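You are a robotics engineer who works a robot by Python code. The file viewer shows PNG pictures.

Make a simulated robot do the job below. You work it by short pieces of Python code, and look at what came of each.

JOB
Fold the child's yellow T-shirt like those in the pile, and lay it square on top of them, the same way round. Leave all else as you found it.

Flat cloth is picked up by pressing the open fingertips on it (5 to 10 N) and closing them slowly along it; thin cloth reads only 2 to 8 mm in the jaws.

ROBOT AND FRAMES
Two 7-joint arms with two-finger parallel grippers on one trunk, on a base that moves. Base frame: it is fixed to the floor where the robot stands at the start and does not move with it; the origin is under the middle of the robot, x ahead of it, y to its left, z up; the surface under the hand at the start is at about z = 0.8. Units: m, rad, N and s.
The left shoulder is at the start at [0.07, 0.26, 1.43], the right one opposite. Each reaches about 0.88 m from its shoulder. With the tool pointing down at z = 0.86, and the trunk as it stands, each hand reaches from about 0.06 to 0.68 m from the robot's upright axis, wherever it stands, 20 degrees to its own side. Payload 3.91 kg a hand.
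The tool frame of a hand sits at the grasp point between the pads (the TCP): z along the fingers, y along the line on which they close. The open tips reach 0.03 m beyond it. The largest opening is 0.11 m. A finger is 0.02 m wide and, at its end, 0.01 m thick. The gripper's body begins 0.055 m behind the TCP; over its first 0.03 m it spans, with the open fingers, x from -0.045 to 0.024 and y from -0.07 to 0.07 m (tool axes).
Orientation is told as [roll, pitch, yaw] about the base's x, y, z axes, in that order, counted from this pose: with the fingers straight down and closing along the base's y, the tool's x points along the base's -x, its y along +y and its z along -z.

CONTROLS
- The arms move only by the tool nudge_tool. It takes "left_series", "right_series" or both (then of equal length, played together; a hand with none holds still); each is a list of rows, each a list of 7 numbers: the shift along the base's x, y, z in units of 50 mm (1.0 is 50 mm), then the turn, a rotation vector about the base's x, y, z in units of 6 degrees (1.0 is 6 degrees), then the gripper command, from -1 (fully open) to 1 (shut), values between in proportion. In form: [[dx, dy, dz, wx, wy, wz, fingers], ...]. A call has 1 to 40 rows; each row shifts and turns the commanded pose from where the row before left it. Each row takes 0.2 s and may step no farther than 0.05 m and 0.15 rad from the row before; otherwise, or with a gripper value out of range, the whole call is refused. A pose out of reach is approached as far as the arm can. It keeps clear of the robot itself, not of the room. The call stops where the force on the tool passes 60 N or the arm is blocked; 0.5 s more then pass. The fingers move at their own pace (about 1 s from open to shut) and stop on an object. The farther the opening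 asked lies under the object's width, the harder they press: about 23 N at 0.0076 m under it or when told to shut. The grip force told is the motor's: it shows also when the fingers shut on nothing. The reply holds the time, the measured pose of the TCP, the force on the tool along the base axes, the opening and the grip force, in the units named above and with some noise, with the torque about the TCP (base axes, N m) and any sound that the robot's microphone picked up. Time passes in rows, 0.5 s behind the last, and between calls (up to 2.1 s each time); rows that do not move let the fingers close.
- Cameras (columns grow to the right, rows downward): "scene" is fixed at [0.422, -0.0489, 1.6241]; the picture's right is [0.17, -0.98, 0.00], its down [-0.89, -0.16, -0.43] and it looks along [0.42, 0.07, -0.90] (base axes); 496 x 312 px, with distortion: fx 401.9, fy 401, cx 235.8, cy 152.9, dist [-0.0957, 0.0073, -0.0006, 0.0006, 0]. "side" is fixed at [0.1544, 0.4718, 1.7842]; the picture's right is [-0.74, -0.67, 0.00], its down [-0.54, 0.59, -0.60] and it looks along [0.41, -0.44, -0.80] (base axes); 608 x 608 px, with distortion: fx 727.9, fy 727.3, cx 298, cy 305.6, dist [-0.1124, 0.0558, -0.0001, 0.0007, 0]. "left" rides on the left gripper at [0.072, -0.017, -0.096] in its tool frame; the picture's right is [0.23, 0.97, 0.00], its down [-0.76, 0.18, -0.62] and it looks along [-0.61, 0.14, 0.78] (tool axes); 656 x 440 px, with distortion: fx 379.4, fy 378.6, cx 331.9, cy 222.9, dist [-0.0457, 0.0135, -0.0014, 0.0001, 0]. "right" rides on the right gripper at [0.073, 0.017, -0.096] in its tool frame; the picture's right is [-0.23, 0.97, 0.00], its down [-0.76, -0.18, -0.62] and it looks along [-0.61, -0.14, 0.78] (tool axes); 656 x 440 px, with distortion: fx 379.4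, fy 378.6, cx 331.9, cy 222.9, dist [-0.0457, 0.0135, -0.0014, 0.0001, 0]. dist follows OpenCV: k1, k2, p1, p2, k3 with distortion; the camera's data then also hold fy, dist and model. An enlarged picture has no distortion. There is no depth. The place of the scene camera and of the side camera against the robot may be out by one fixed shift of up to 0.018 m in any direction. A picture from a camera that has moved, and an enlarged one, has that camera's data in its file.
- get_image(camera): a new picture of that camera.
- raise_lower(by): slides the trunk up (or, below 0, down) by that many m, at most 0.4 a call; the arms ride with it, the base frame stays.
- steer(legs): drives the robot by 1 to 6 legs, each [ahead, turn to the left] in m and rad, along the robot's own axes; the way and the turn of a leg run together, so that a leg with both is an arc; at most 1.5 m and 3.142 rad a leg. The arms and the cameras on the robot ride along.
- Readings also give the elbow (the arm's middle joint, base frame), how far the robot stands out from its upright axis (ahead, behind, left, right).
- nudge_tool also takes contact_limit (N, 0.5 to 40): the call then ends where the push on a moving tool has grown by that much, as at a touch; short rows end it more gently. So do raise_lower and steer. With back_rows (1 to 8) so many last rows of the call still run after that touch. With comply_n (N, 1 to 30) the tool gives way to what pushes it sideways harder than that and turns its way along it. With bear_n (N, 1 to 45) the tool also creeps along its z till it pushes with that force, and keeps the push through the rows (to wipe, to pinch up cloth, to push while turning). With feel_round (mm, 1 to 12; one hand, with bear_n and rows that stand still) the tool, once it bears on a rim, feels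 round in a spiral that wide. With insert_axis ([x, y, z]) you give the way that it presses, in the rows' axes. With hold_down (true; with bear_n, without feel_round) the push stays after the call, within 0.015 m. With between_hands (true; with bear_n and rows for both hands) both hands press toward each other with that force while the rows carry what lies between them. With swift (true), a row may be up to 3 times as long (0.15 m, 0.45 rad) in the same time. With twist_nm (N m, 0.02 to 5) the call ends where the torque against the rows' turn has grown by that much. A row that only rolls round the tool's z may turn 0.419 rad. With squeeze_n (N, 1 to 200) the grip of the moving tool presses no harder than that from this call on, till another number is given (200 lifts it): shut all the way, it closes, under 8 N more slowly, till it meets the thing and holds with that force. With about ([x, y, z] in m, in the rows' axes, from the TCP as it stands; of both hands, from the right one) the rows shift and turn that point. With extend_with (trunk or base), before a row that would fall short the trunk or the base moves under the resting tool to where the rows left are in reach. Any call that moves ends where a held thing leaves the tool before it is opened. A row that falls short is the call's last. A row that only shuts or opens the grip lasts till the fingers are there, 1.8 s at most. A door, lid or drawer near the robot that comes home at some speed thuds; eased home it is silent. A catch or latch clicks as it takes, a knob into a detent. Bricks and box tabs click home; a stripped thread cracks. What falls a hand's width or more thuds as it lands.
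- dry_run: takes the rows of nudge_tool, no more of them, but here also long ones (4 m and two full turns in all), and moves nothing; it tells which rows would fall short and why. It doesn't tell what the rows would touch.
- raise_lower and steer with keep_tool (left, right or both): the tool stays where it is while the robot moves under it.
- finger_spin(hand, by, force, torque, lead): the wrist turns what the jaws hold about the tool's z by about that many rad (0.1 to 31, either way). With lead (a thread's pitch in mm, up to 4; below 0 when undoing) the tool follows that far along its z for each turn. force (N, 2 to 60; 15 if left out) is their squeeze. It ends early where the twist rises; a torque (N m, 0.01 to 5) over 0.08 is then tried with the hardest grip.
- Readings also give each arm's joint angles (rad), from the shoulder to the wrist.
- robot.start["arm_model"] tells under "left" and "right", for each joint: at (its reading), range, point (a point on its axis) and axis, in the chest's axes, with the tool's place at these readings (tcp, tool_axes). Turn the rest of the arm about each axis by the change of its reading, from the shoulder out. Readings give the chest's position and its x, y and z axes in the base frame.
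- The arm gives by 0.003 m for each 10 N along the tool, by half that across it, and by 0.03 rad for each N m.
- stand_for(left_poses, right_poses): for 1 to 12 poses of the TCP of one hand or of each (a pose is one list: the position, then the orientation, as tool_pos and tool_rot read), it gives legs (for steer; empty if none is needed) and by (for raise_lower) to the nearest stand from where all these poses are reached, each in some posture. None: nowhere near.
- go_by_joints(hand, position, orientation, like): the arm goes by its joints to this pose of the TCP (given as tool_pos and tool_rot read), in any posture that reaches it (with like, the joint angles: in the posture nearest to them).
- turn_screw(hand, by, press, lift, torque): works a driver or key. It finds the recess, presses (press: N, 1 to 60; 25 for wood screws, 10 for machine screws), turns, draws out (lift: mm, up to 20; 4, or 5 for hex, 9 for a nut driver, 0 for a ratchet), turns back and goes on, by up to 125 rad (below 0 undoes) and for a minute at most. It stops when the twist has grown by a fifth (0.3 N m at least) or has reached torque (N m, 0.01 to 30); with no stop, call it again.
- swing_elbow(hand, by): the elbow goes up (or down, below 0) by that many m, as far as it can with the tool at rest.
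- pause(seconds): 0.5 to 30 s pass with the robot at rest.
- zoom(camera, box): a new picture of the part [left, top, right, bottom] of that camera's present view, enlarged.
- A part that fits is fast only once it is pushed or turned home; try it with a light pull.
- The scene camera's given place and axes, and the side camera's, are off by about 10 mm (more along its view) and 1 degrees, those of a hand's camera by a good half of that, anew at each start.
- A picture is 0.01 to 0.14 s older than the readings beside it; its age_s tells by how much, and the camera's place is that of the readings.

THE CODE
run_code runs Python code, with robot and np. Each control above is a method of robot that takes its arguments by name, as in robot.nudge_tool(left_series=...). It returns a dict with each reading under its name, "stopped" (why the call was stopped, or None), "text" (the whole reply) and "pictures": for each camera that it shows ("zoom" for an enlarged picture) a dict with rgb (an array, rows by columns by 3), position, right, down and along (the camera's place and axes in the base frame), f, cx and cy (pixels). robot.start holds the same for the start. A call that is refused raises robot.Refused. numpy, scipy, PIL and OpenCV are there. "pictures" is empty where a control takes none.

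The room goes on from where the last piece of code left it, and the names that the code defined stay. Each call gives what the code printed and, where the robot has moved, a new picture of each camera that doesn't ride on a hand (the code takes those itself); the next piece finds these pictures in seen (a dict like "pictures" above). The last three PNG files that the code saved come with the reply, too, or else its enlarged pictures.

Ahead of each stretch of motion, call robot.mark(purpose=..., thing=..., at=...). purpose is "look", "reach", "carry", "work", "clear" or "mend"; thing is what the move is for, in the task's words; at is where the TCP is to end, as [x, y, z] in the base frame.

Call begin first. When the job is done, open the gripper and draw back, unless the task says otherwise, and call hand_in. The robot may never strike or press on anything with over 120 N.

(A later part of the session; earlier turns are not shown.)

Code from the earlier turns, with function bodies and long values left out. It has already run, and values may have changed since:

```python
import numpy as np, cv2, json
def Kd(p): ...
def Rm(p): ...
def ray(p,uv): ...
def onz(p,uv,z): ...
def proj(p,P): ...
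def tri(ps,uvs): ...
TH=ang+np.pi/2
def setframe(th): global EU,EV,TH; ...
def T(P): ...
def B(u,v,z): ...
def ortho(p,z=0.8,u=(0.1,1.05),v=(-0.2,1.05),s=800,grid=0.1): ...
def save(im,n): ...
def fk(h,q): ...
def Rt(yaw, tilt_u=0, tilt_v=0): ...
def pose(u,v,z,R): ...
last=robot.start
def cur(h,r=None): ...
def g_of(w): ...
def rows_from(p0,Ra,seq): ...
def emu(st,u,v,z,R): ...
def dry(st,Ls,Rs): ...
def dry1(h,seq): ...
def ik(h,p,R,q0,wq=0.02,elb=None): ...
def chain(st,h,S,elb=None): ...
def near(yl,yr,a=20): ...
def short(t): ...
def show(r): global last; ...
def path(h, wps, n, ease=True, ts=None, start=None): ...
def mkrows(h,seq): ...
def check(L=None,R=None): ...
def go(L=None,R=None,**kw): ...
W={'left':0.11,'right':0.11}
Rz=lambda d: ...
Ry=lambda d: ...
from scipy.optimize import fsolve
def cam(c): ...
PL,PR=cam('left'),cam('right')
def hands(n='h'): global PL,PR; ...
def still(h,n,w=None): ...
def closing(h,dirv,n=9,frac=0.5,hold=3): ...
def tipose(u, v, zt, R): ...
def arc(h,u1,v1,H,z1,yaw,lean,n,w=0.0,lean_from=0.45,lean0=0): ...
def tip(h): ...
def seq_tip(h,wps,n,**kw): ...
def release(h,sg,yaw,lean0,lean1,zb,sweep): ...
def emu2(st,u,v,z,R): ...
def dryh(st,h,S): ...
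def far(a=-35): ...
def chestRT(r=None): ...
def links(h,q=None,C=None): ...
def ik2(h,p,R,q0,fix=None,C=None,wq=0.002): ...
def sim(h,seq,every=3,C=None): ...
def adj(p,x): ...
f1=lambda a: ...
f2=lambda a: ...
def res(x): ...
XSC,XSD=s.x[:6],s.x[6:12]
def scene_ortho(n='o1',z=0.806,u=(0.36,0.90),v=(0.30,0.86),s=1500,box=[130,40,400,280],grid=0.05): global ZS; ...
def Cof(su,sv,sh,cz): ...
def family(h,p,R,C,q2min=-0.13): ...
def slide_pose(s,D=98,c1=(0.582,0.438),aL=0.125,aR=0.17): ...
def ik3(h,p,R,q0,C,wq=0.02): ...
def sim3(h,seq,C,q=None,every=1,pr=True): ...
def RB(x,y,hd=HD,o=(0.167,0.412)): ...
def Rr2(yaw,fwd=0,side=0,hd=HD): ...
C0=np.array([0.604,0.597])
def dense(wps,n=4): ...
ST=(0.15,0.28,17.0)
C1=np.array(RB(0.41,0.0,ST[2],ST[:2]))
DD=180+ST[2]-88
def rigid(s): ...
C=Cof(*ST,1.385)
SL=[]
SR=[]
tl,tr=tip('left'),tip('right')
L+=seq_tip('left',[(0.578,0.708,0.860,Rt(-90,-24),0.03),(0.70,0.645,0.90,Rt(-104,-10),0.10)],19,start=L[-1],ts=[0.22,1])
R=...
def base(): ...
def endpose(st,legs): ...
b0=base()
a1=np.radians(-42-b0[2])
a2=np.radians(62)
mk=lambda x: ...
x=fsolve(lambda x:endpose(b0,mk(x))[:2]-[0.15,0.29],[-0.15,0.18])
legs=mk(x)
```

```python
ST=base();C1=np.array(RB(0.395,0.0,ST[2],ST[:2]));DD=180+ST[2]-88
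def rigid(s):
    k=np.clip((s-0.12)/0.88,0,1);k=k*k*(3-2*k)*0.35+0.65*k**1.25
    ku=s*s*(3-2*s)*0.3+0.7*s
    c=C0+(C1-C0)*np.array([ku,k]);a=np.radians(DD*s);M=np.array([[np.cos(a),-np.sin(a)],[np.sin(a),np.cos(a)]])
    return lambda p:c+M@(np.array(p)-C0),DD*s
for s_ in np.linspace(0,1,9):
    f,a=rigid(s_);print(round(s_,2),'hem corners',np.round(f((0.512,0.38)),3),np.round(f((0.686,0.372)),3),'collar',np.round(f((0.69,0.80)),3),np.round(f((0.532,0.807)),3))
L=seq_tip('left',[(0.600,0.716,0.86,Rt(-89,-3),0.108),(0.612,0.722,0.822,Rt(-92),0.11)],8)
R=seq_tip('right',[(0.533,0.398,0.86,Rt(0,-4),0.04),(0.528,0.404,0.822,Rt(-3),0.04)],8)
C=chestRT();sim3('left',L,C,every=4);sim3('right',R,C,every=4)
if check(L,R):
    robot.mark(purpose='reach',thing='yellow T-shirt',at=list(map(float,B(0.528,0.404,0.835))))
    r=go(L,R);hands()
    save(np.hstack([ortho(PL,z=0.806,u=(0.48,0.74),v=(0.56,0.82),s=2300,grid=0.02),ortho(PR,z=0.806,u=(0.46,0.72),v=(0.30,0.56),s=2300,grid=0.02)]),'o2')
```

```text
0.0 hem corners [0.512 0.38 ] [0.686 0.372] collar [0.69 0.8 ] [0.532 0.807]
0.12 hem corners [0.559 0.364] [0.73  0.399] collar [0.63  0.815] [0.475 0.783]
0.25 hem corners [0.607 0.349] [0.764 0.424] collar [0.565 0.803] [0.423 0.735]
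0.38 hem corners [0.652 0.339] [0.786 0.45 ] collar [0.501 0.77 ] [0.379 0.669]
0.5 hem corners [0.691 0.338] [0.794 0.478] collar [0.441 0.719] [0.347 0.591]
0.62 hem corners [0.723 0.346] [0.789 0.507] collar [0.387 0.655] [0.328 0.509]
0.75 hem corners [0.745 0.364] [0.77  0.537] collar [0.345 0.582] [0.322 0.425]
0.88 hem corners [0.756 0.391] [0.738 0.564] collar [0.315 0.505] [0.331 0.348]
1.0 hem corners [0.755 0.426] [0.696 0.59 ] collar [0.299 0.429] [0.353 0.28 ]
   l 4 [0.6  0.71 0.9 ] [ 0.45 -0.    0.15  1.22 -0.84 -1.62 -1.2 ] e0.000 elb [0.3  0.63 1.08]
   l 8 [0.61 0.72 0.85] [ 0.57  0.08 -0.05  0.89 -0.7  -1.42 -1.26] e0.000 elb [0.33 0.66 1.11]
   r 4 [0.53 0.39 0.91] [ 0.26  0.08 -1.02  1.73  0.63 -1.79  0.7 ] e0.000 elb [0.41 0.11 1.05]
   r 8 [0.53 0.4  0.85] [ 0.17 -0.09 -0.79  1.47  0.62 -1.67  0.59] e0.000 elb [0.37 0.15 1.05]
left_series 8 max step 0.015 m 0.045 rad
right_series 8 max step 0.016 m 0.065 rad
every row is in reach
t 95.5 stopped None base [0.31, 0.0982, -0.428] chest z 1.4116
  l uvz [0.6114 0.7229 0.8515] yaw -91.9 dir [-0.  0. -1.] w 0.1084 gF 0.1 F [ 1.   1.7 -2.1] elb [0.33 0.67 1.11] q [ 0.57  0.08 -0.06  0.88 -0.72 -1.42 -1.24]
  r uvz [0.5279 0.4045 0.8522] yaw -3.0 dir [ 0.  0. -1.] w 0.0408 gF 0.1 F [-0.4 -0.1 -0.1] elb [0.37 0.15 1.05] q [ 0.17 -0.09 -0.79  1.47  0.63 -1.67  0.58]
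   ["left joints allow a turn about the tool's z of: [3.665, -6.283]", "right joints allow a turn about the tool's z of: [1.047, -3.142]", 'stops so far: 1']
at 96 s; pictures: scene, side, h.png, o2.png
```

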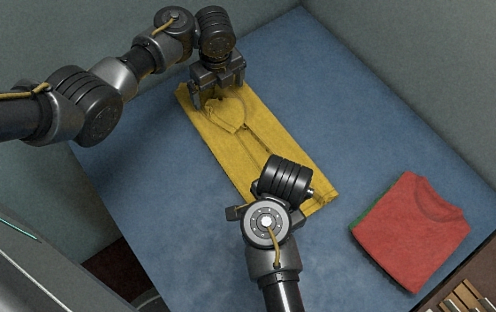

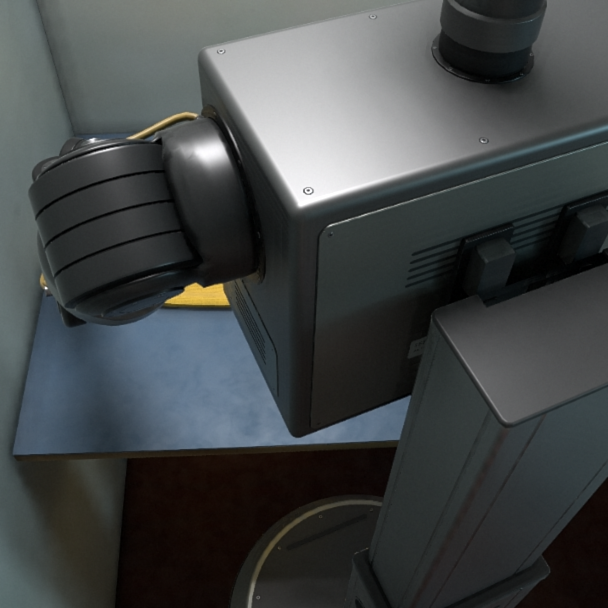

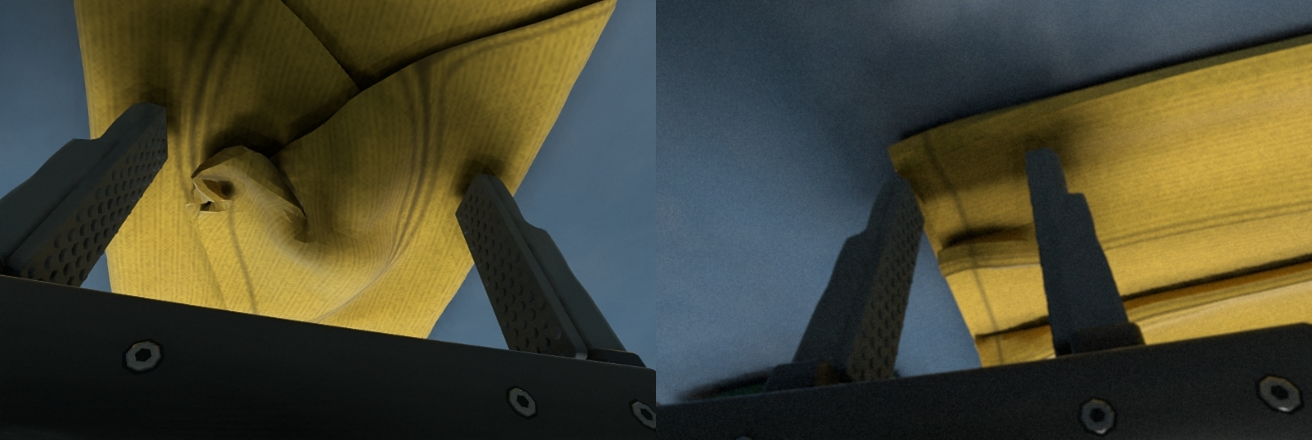

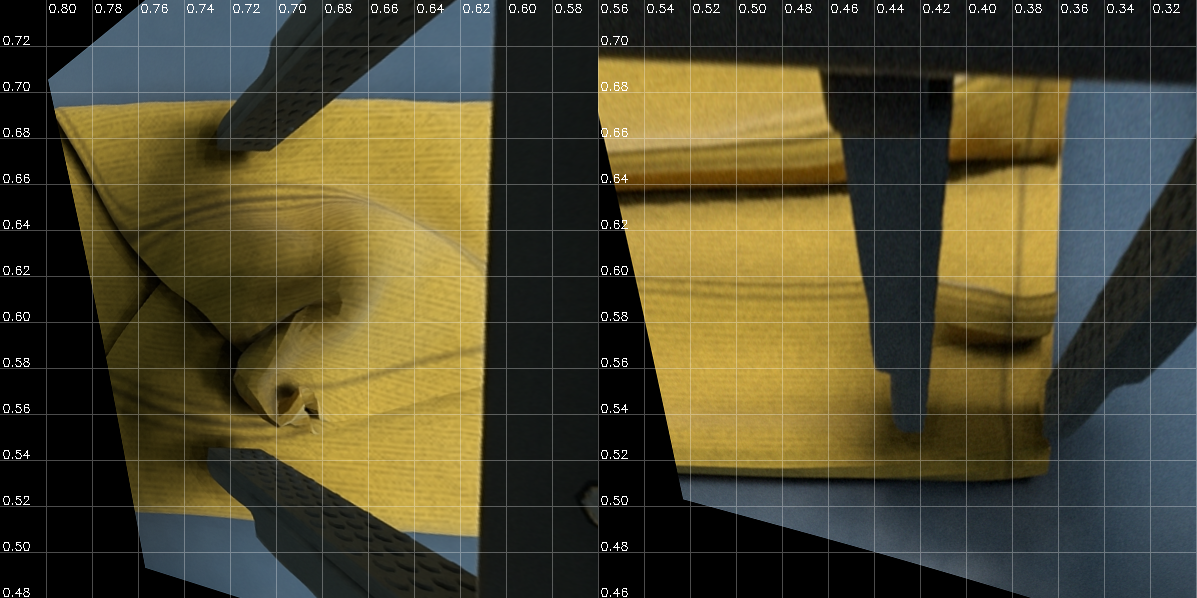

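```python
L=seq_tip('left',[(0.612,0.722,0.810,Rt(-92),0.11)],2,ease=False);L+=[L[-1]]*4
R=seq_tip('right',[(0.528,0.404,0.810,Rt(-3),0.04)],2,ease=False);R+=[R[-1]]*4
r=go(L,R,bear_n=5)
dstrip=B(np.cos(np.radians(87)),np.sin(np.radians(87)),0)
robot.mark(purpose='work',thing='yellow T-shirt',at=list(map(float,B(0.529,0.42,0.835))))
r=go(None,still('right',1)+closing('right',dstrip,n=8,hold=2,frac=0.46),bear_n=7);hands()
a1=robot.zoom(camera='right',box=[220,90,420,225])['pictures']['zoom']['rgb'];save((255*(a1/255.)**0.6).astype(np.uint8),'z0')
```

```text
t 97.0 stopped None base [0.31, 0.0983, -0.428] chest z 1.4117
  l uvz [0.6124 0.7221 0.8342] yaw -92.1 dir [ 0.  0. -1.] w 0.1084 gF 0.0 F [0.5 1.6 5.2] elb [0.33 0.67 1.12] q [ 0.59  0.1  -0.13  0.8  -0.66 -1.33 -1.26]
  r uvz [0.5276 0.4036 0.8349] yaw -2.9 dir [ 0.  0. -1.] w 0.0408 gF 0.0 F [-0.3  0.8  5.1] elb [0.36 0.16 1.05] q [ 0.15 -0.11 -0.75  1.41  0.61 -1.61  0.56]
   ["left joints allow a turn about the tool's z of: [3.665, -6.283]", "right joints allow a turn about the tool's z of: [0.349, -5.411]", 'stops so far: 1']
t 99.1 stopped stopped in row 9 (right hand): the arm was blocked (arm near the robot's body); the commanded pose is now the measured one base [0.31, 0.0982, -0.428] chest z 1.4115
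  l uvz [0.6128 0.7229 0.8346] yaw -92.2 dir [ 0.  0. -1.] w 0.1084 gF 0.1 F [0.1 0.6 1.3] elb [0.33 0.67 1.12] q [ 0.59  0.1  -0.12  0.8  -0.66 -1.33 -1.26]
  r uvz [0.5288 0.4174 0.8363] yaw -2.9 dir [ 0. -0. -1.] w 0.0069 gF 12.4 F [-0.2  0.2  2.2] elb [0.36 0.17 1.05] q [ 0.17 -0.14 -0.76  1.38  0.61 -1.6   0.57]
   ["right joints allow a turn about the tool's z of: [0.0, -6.283]", 'stops so far: 2', "stopped in row 9 (right hand): the arm was blocked (arm near the robot's body); the commanded pose is now the measured one"]
at 99 s; pictures: scene, side, h.png, z0.png
```

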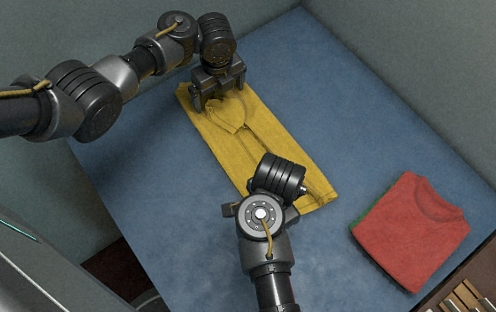

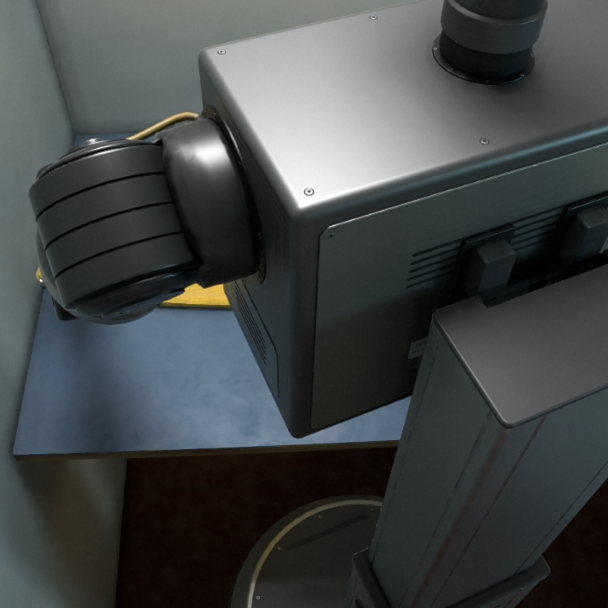

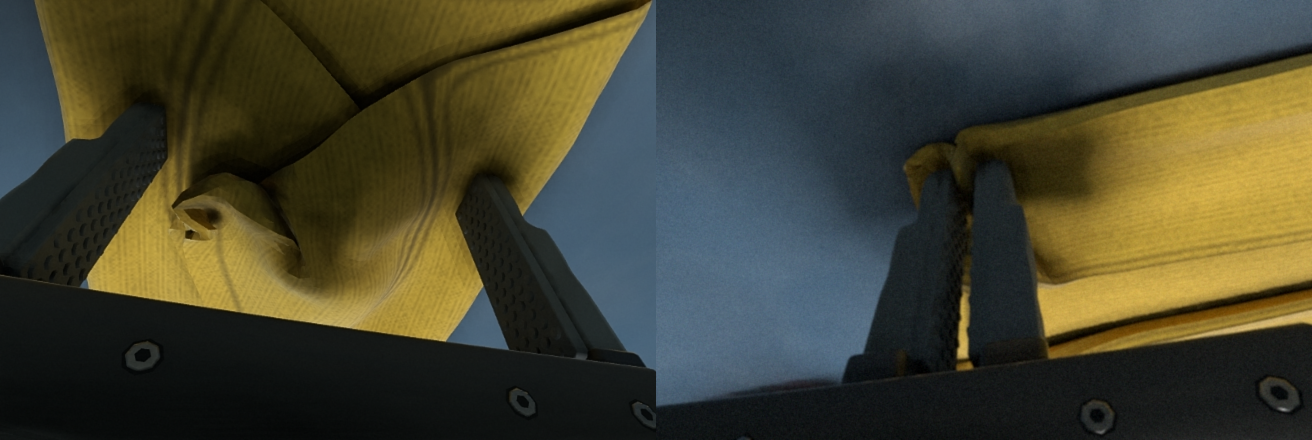

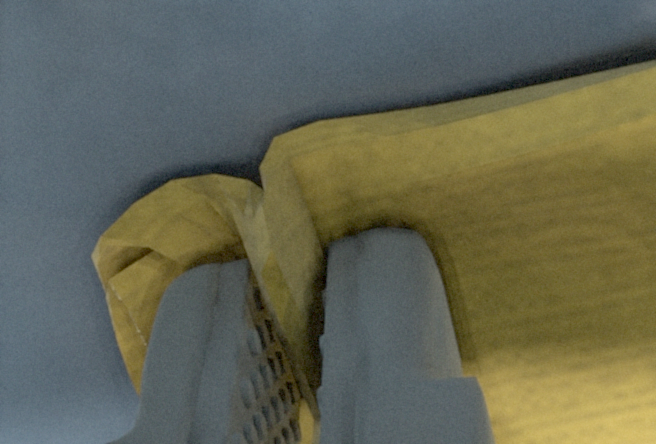

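```python
pl,pr=tip('left'),tip('right');N=30
ss=np.arange(1,N+1)/N;ss=0.6*ss+0.4*(1-np.cos(np.pi*ss))/2
SLs=[];SRs=[]
for s_ in ss:
    f,a=rigid(s_)
    SLs.append((*tipose(*f(pl[:2]),pl[2],Rt(-92.2+a)),0.11));SRs.append((*tipose(*f(pr[:2]),pr[2],Rt(-2.9+a)),0.0))
sim('left',SLs,4);sim('right',SRs,4);check(SLs,SRs)
```

```text
l 4 [ 0.47  0.08 -0.02  1.   -0.67 -1.44 -1.13] e0.000 elb [0.3  0.66 1.09]
   l 8 [ 0.31  0.03  0.06  1.24 -0.62 -1.55 -0.98] e0.000 elb [0.25 0.62 1.06]
   l 12 [ 0.13 -0.02  0.04  1.48 -0.5  -1.62 -0.76] e0.000 elb [0.2  0.58 1.04]
   l 16 [-0.03 -0.02 -0.14  1.67 -0.34 -1.65 -0.43] e0.000 elb [0.15 0.55 1.03]
   l 20 [-0.11  0.03 -0.42  1.76 -0.16 -1.65 -0.01] e0.000 elb [0.11 0.55 1.03]
   l 24 [-0.09  0.07 -0.7   1.76 -0.01 -1.65  0.4 ] e0.000 elb [0.11 0.56 1.03]
   l 28 [-0.04  0.06 -0.9   1.72  0.11 -1.65  0.7 ] e0.000 elb [0.13 0.56 1.03]
   l 30 [-0.02  0.04 -0.96  1.69  0.16 -1.65  0.8 ] e0.000 elb [0.14 0.55 1.03]
   r 4 [ 0.19 -0.13 -0.65  1.36  0.48 -1.59  0.4 ] e0.000 elb [0.37 0.17 1.05]
   r 8 [ 0.23 -0.13 -0.52  1.32  0.32 -1.58  0.18] e0.000 elb [0.39 0.17 1.05]
   r 12 [ 0.29 -0.12 -0.39  1.24  0.13 -1.56 -0.06] e0.000 elb [0.41 0.17 1.06]
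   r 16 [ 0.37 -0.12 -0.3   1.13 -0.05 -1.52 -0.29] e0.000 elb [0.44 0.18 1.07]
   r 20 [ 0.47 -0.11 -0.27  0.98 -0.21 -1.46 -0.47] e0.000 elb [0.47 0.19 1.09]
   r 24 [ 0.55 -0.12 -0.29  0.84 -0.31 -1.4  -0.63] e0.000 elb [0.49 0.2  1.11]
   r 28 [ 0.62 -0.14 -0.34  0.72 -0.38 -1.33 -0.75] e0.000 elb [0.51 0.21 1.13]
   r 30 [ 0.65 -0.15 -0.36  0.67 -0.4  -1.3  -0.79] e0.000 elb [0.51 0.22 1.13]
left_series 30 max step 0.020 m 0.080 rad
right_series 30 max step 0.011 m 0.080 rad
every row is in reach
at 99 s; pictures: scene, side
```

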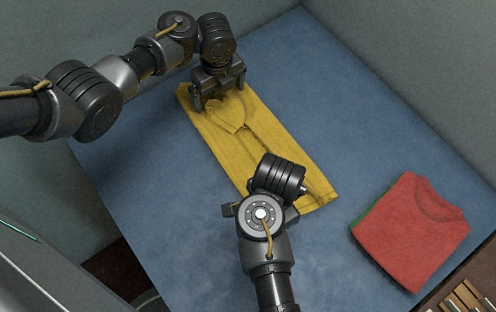

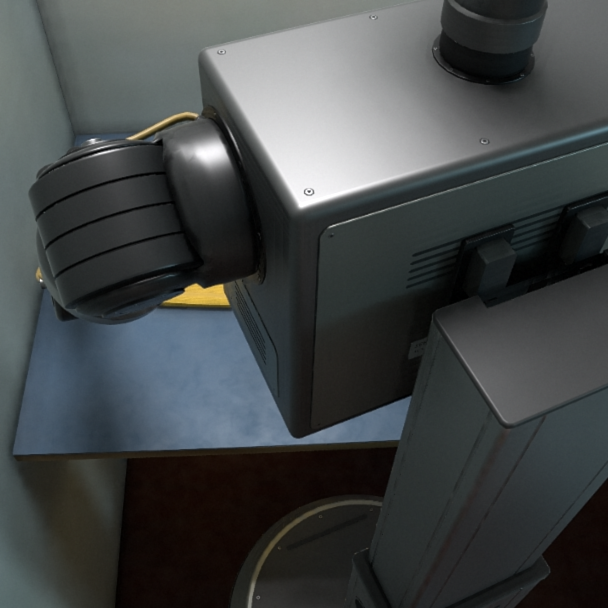

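```python
SLs=[(p+np.array([0,0,-0.0009]),R_,w) for p,R_,w in SLs];SRs=[(p+np.array([0,0,0.0015]),R_,w) for p,R_,w in SRs]
CMD={'left':cur('left'),'right':cur('right')}
def goc(L=None,R=None,**kw):
    # rows counted from the last commanded pose
    for h,S in (('left',L),('right',R)):
        if S: kw[h+'_series']=rows_from(*CMD[h],[(p,R_,g_of(w)) for p,R_,w in S])
    r=robot.nudge_tool(**kw);show(r)
    for h,S in (('left',L),('right',R)):
        if S: W[h]=S[-1][2];CMD[h]=S[-1][:2] if r['stopped'] is None else cur(h)
    return r
robot.mark(purpose='work',thing='yellow T-shirt',at=list(map(float,SRs[-1][0])))
r=goc(SLs[:11],SRs[:11]);hands();_=scene_ortho(u=(0.28,0.88),v=(0.22,0.86),s=1400,box=[120,40,420,312])
```

```text
t 101.8 stopped None base [0.31, 0.0982, -0.428] chest z 1.4117
  l uvz [0.5074 0.6734 0.8345] yaw -54.3 dir [ 0.  0. -1.] w 0.1083 gF 0.1 F [2.2 1.9 3.4] elb [0.22 0.59 1.04] q [ 0.18 -0.01  0.06  1.42 -0.56 -1.6  -0.8 ]
  r uvz [0.629  0.3806 0.8369] yaw 35.2 dir [ 0. -0. -1.] w 0.0065 gF 10.7 F [-0.4  0.6  0.6] elb [0.4  0.17 1.06] q [ 0.27 -0.12 -0.42  1.27  0.18 -1.57  0.01]
   ["left joints allow a turn about the tool's z of: [3.142, -4.189]", "right joints allow a turn about the tool's z of: [0.349, -5.76]", 'stops so far: 2']
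at 102 s; pictures: scene, side, h.png, o1.png
```

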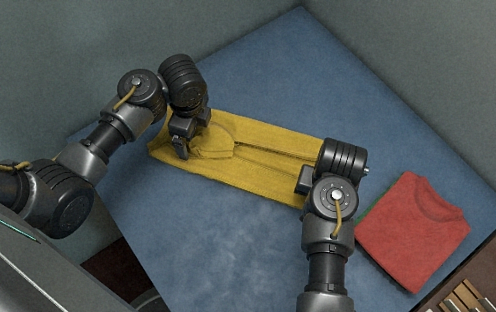

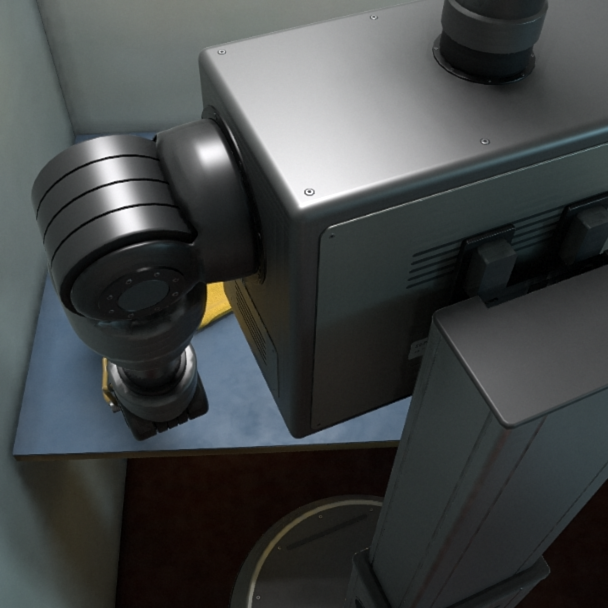

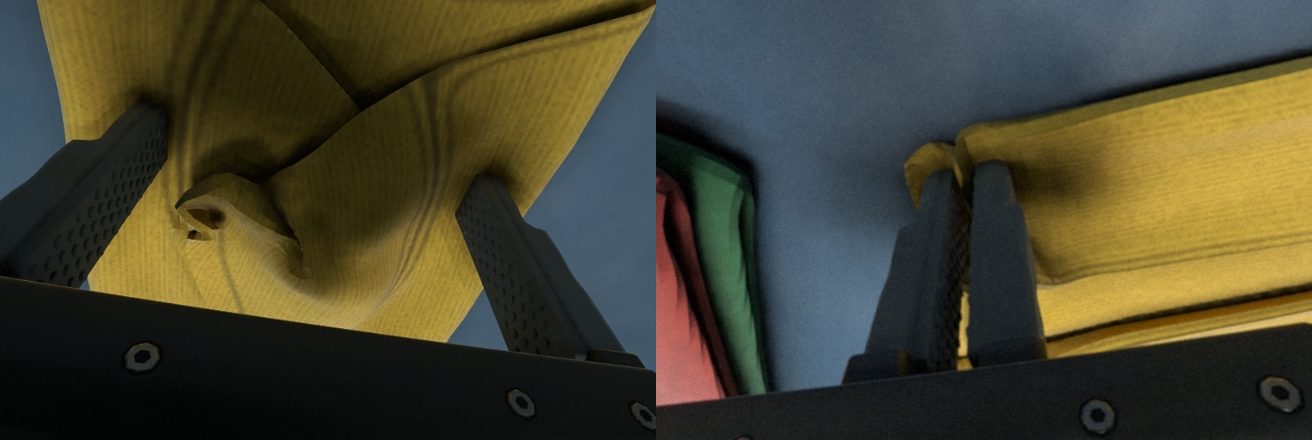

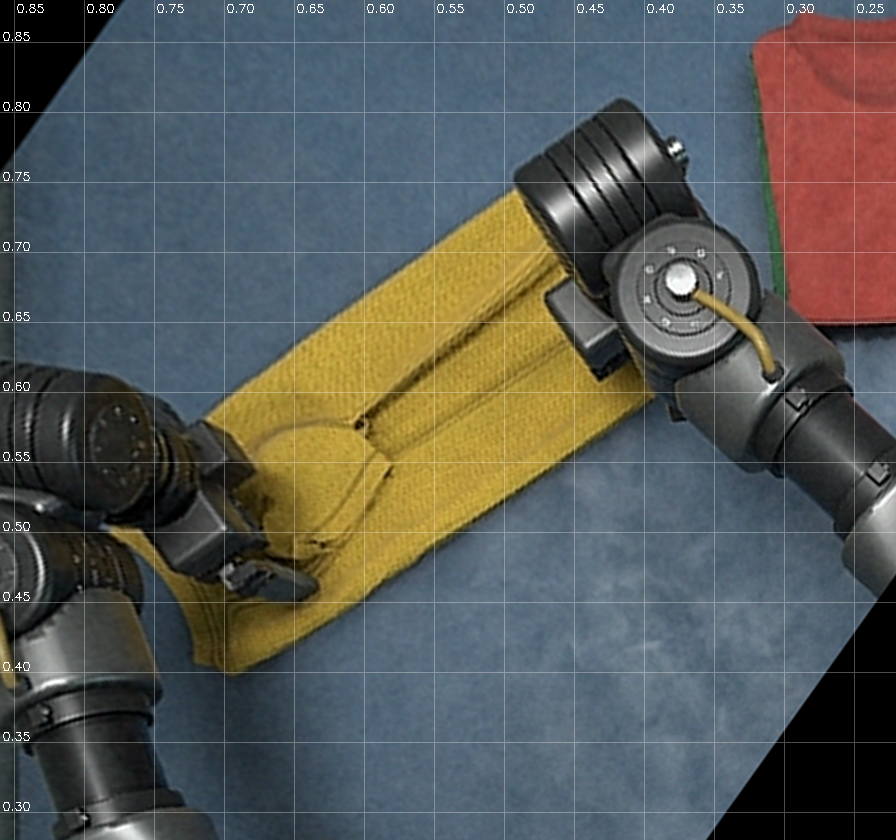

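```python
r=goc(SLs[11:],SRs[11:]);hands();_=scene_ortho(u=(0.26,0.88),v=(0.10,0.70),s=1400,box=[120,60,480,312])
```

```text
t 105.9 stopped None base [0.31, 0.0982, -0.428] chest z 1.4116
  l uvz [0.4007 0.3876 0.8344] yaw 20.2 dir [ 0.  0. -1.] w 0.1083 gF 0.1 F [0.7 1.7 5.9] elb [0.14 0.56 1.03] q [-0.01  0.05 -0.97  1.69  0.16 -1.64  0.81]
  r uvz [0.7145 0.4267 0.8373] yaw 109.7 dir [ 0.  0. -1.] w 0.006 gF 10.7 F [-0.6  0.2 -0.5] elb [0.51 0.22 1.13] q [ 0.64 -0.15 -0.37  0.68 -0.42 -1.31 -0.78]
   ["left joints allow a turn about the tool's z of: [3.665, -3.142]", "right joints allow a turn about the tool's z of: [1.222, -2.793]", 'stops so far: 2']
at 106 s; pictures: scene, side, h.png, o1.png
```

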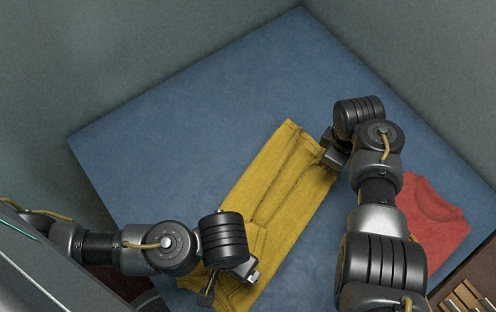

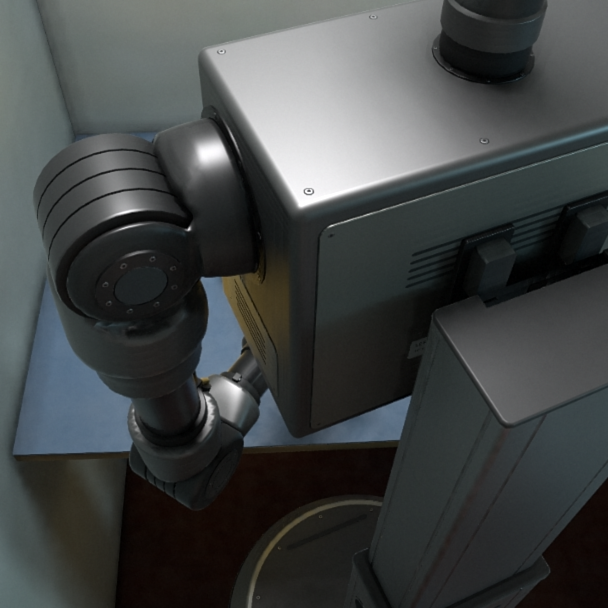

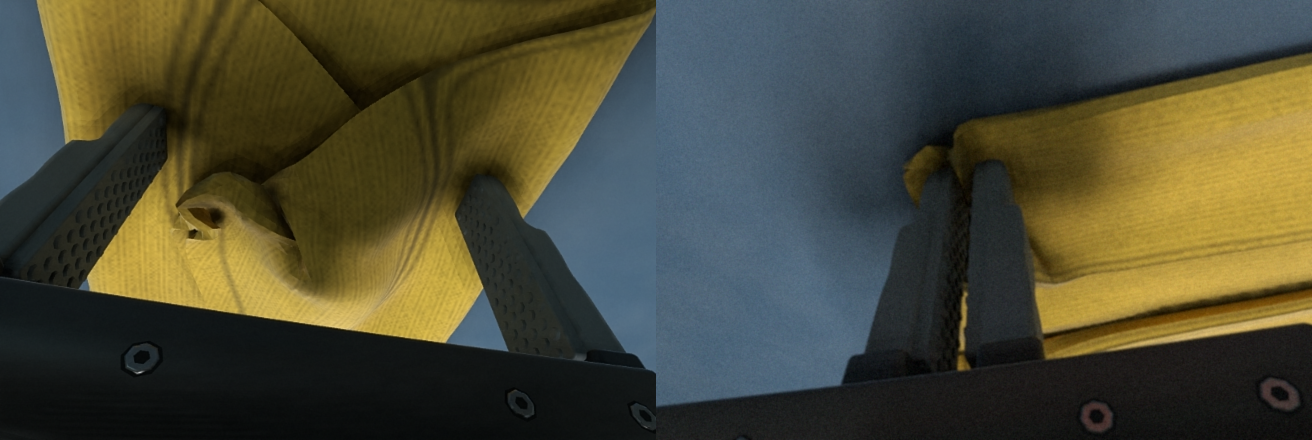

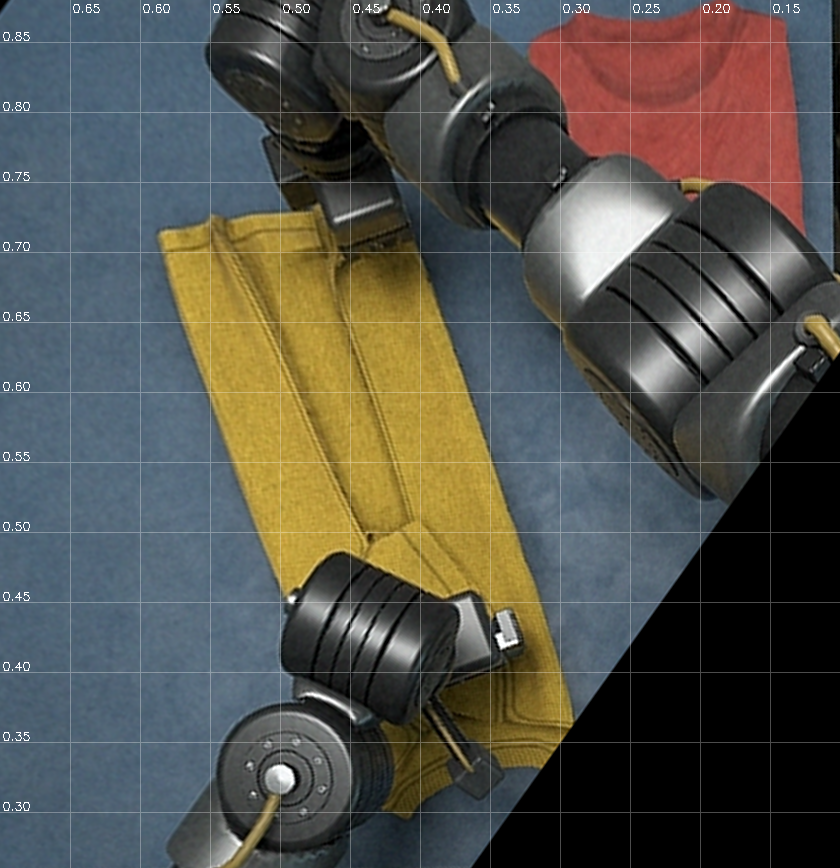

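```python
FO=np.array(base()[:2]);FH=20.0
def F2T(x,y): return RB(x,y,FH,FO)
def T2F(u,v):
    a=np.radians(FH);d=np.array([u,v])-FO;return np.array([d[0]*np.cos(a)+d[1]*np.sin(a),-d[0]*np.sin(a)+d[1]*np.cos(a)])
def orthoF(p,z=0.806,x=(0.12,0.70),y=(-0.16,0.16),s=1700,grid=0.05,fo=None,fh=None):
    global TH
    fo=FO if fo is None else fo;fh=FH if fh is None else fh
    q=dict(p);q['position']=np.array(p['position'])-B(fo[0],fo[1],0);th=TH
    setframe(th+np.radians(fh))
    try: im=ortho(q,z=z,u=x,v=y,s=s,grid=grid)
    finally: setframe(th)
    return im
def fpose(x,y,z,yaw,fwd=0,side=0): return tipose(*F2T(x,y),z,Rr2(yaw,fwd,side,FH))
def seqF(h,wps,n,**kw): return path(h,[(*fpose(*w[:6]),w[6]) for w in wps],n,**kw)
ZS=adj(robot.zoom(camera='scene',box=[160,105,380,312])['pictures']['zoom'],XSC)
ZH=adj(robot.zoom(camera='scene',box=[260,105,350,175])['pictures']['zoom'],XSC)
save(np.hstack([orthoF(ZS),orthoF(PR)]),'o1');save(orthoF(ZH,x=(0.53,0.67),y=(-0.10,0.11),s=4500,grid=0.02),'o2')
print(T2F(*tip('right')[:2]),T2F(*tip('left')[:2]))
```

```text
[ 0.5780889 -0.0633926] [0.26980201 0.00712817]
at 106 s; pictures: o1.png, o2.png
```

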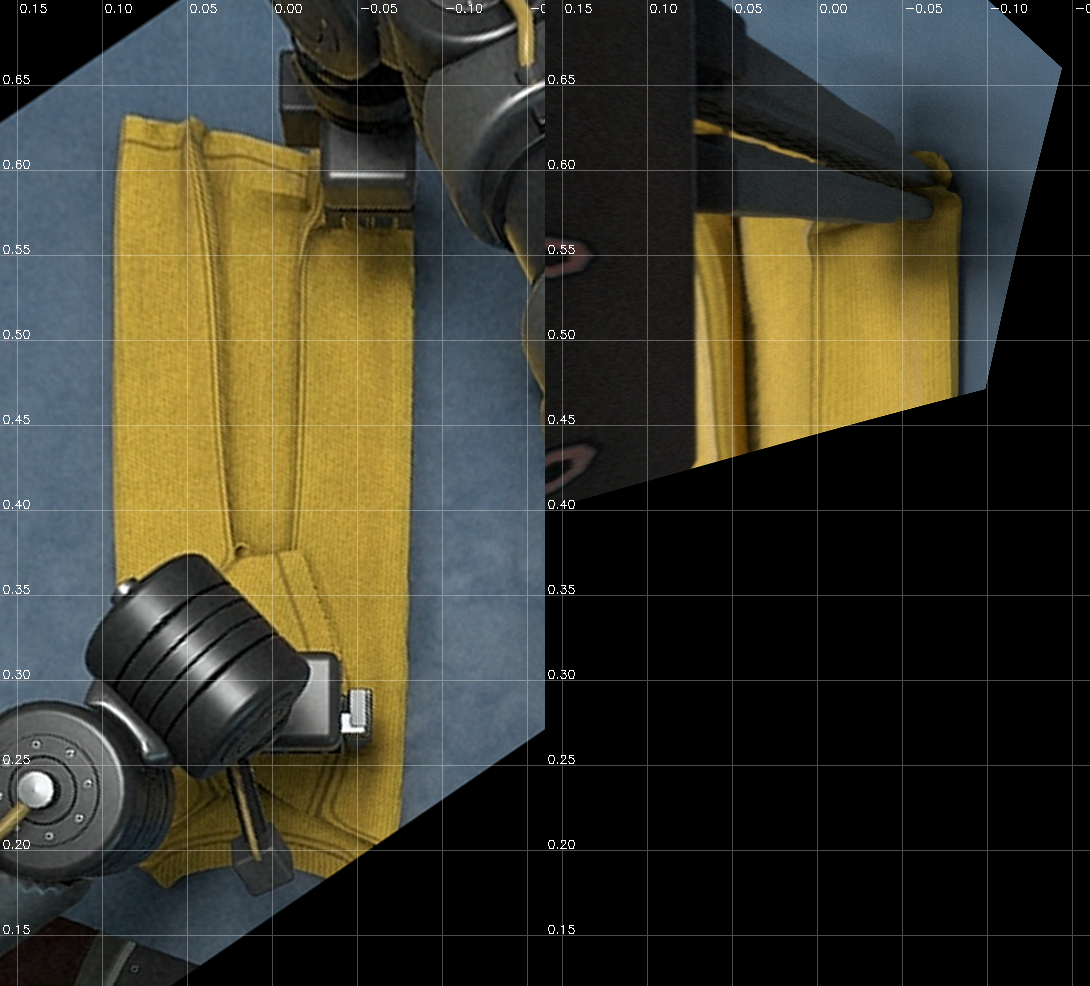

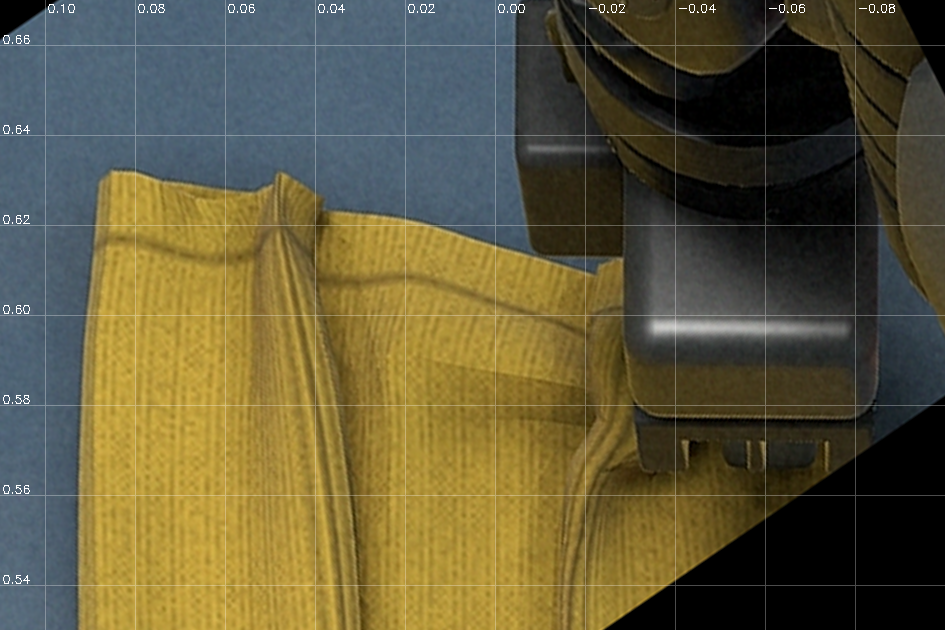

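```python
tl=T2F(*tip('left')[:2]);tr=T2F(*tip('right')[:2])
L=seqF('left',[(tl[0]+0.004,tl[1],0.845,-3,-3,0,0.108),(0.36,0.04,0.862,-32,-13,0,0.085),(0.50,0.07,0.862,-68,-10,3,0.055),(0.602,0.074,0.858,-90,0,4,0.04)],19,ts=[0.14,0.42,0.74,1])
R=seqF('right',[(tr[0],tr[1],0.809,90,-3,-15,0.0)],10);R+=[R[-1]]*9
sim('left',L,4);sim('right',R,10)
if check(L,R):
    robot.mark(purpose='reach',thing='yellow T-shirt',at=list(map(float,fpose(0.602,0.074,0.805,-90)[0])))
    r=goc(L,R)
    if r['stopped'] is None:
        r=show(robot.raise_lower(by=-0.036,keep_tool='right'));CMD={'left':cur('left'),'right':cur('right')}
    hands();save(np.hstack([orthoF(PL,x=(0.48,0.70),y=(-0.08,0.14),s=2600,grid=0.02),orthoF(PR,x=(0.48,0.70),y=(-0.12,0.10),s=2600,grid=0.02)]),'o1')
    print(T2F(*tip('left')[:2]),tip('left')[2],T2F(*tip('right')[:2]),tip('right')[2])
```

```text
l 4 [ 0.04  0.09 -1.04  1.83  0.13 -1.75  0.83] e0.000 elb [0.15 0.57 1.03]
   l 8 [ 0.11  0.13 -0.94  1.84 -0.04 -1.68  0.46] e0.000 elb [0.17 0.6  1.04]
   l 12 [ 0.18 -0.05 -0.45  1.59 -0.35 -1.59 -0.26] e0.000 elb [0.23 0.56 1.05]
   l 16 [ 0.47 -0.15 -0.21  1.13 -0.54 -1.53 -0.63] e0.000 elb [0.33 0.57 1.09]
   l 19 [ 0.68 -0.16 -0.2   0.76 -0.54 -1.42 -0.79] e0.000 elb [0.39 0.59 1.14]
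   r 10 [ 0.55 -0.12 -0.09  0.81 -0.62 -1.22 -0.83] e0.000 elb [0.5  0.19 1.11]
   r 19 [ 0.55 -0.12 -0.09  0.81 -0.62 -1.22 -0.83] e0.000 elb [0.5  0.19 1.11]
left_series 19 max step 0.033 m 0.136 rad
right_series 19 max step 0.001 m 0.035 rad
every row is in reach
t 110.5 stopped None base [0.31, 0.0982, -0.428] chest z 1.4116
  l uvz [0.6896 0.5663 0.8862] yaw -70.0 dir [ 0.02 -0.07 -1.  ] w 0.0404 gF 0.0 F [ 0.7  1.1 -2. ] elb [0.39 0.59 1.14] q [ 0.68 -0.16 -0.2   0.76 -0.53 -1.42 -0.8 ]
  r uvz [0.7162 0.4186 0.8373] yaw 110.6 dir [-0.04  0.26 -0.96] w 0.006 gF 9.8 F [-1.   0.6  1.4] elb [0.5  0.19 1.11] q [ 0.55 -0.11 -0.1   0.82 -0.62 -1.22 -0.83]
   ["left joints allow a turn about the tool's z of: [2.967, -1.571]", "right joints allow a turn about the tool's z of: [0.873, -4.189]", 'stops so far: 2']
t 111.7 stopped None base [0.31, 0.0982, -0.428] chest z 1.3752
  l uvz [0.6898 0.5663 0.8511] yaw -70.0 dir [ 0.02 -0.07 -1.  ] w 0.0404 gF 0.0 F [ 0.9  1.3 -1.9] elb [0.39 0.59 1.1 ] q [ 0.68 -0.16 -0.2   0.76 -0.53 -1.42 -0.8 ]
  r uvz [0.7161 0.4184 0.8374] yaw 110.5 dir [-0.04  0.26 -0.96] w 0.006 gF 10.0 F [-0.7  0.8  1. ] elb [0.49 0.2  1.07] q [ 0.52 -0.15  0.    0.97 -0.71 -1.38 -0.79]
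   ['stops so far: 2']
[0.60242313 0.07407965] 0.8211777264134842 [ 0.57816028 -0.06405013] 0.8084537477618299
at 112 s; pictures: scene, side, h.png, o1.png
```

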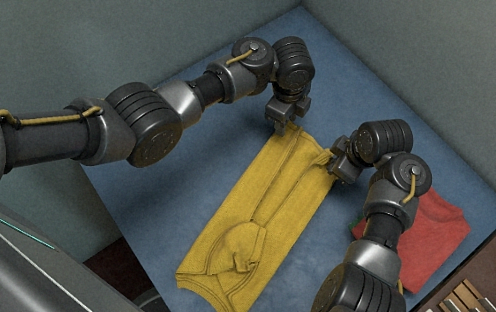

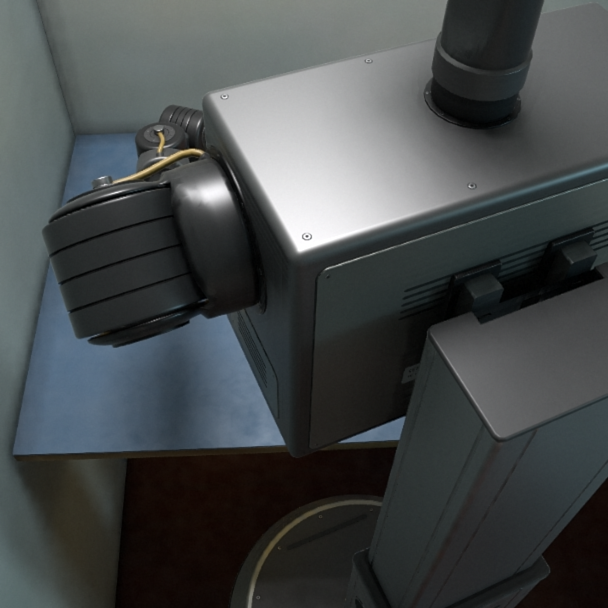

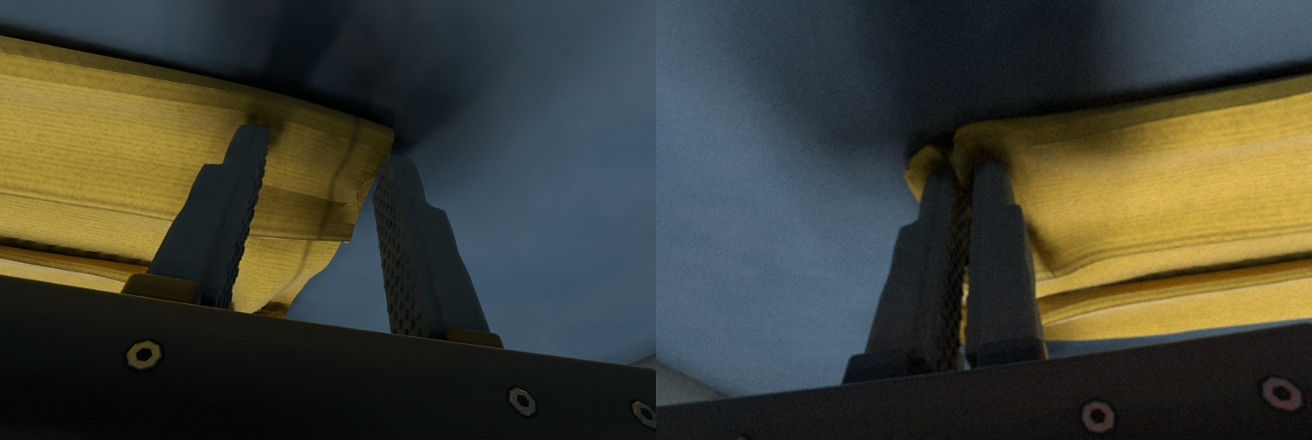

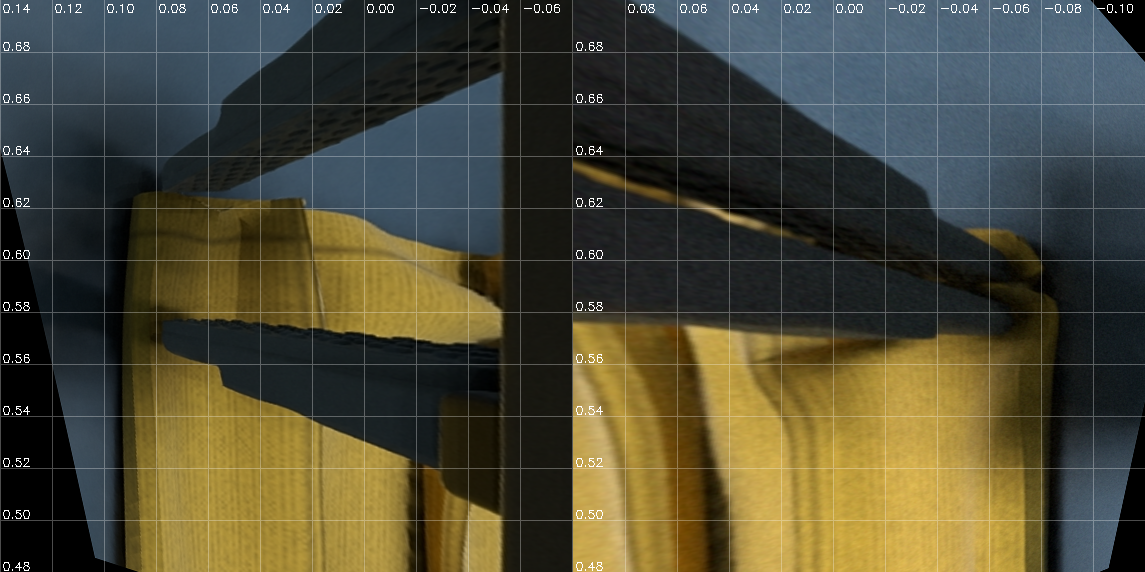

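```python
EX=B(np.cos(np.radians(FH)),np.sin(np.radians(FH)),0)
L=seqF('left',[(0.6015,0.075,0.810,-90,0,2,0.04)],2,ease=False);L+=[L[-1]]*4
r=go(L,None,bear_n=6)
robot.mark(purpose='work',thing='yellow T-shirt',at=list(map(float,fpose(0.586,0.075,0.805,-90)[0])))
r=go(still('left',1)+closing('left',-EX,n=8,hold=2,frac=0.47),None,bear_n=7);hands()
a1=robot.zoom(camera='left',box=[230,70,430,205])['pictures']['zoom']['rgb'];save((255*(a1/255.)**0.6).astype(np.uint8),'z0')
ZS=adj(robot.zoom(camera='scene',box=[160,105,380,312])['pictures']['zoom'],XSC);save(orthoF(ZS,s=1900,grid=0.02),'o1')
print(T2F(*tip('left')[:2]),tip('left')[2],T2F(*tip('right')[:2]),tip('right')[2])
```

```text
t 113.0 stopped None base [0.31, 0.0983, -0.428] chest z 1.3754
  l uvz [0.6899 0.5649 0.8344] yaw -70.0 dir [ 0.01 -0.03 -1.  ] w 0.0404 gF 0.0 F [0.8 1.1 6.6] elb [0.4  0.59 1.11] q [ 0.71 -0.16 -0.28  0.66 -0.46 -1.35 -0.81]
  r uvz [0.7157 0.4184 0.8376] yaw 110.5 dir [-0.04  0.26 -0.96] w 0.0053 gF 23.5 F [-0.8  0.7  0.5] elb [0.49 0.2  1.07] q [ 0.52 -0.15  0.    0.97 -0.7  -1.38 -0.79]
   ["left joints allow a turn about the tool's z of: [2.618, -1.396]", 'stops so far: 2']
t 120.2 stopped None base [0.31, 0.0982, -0.428] chest z 1.3754
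  l uvz [0.6761 0.5592 0.8341] yaw -70.1 dir [ 0.02 -0.03 -1.  ] w 0.0079 gF 8.5 F [2.8 2.1 7.8] elb [0.38 0.58 1.09] q [ 0.64 -0.15 -0.27  0.79 -0.51 -1.4  -0.77]
  r uvz [0.7158 0.4187 0.8376] yaw 110.5 dir [-0.04  0.26 -0.96] w 0.0053 gF 23.0 F [-0.6  0.6  0.8] elb [0.49 0.2  1.07] q [ 0.52 -0.15 -0.    0.97 -0.7  -1.38 -0.79]
   ["left joints allow a turn about the tool's z of: [3.142, -1.396]", 'stops so far: 2']
[0.58745411 0.07314402] 0.8041198721931467 [ 0.57799123 -0.0636876 ] 0.8086537477618299
at 120 s; pictures: scene, side, h.png, z0.png, o1.png
```

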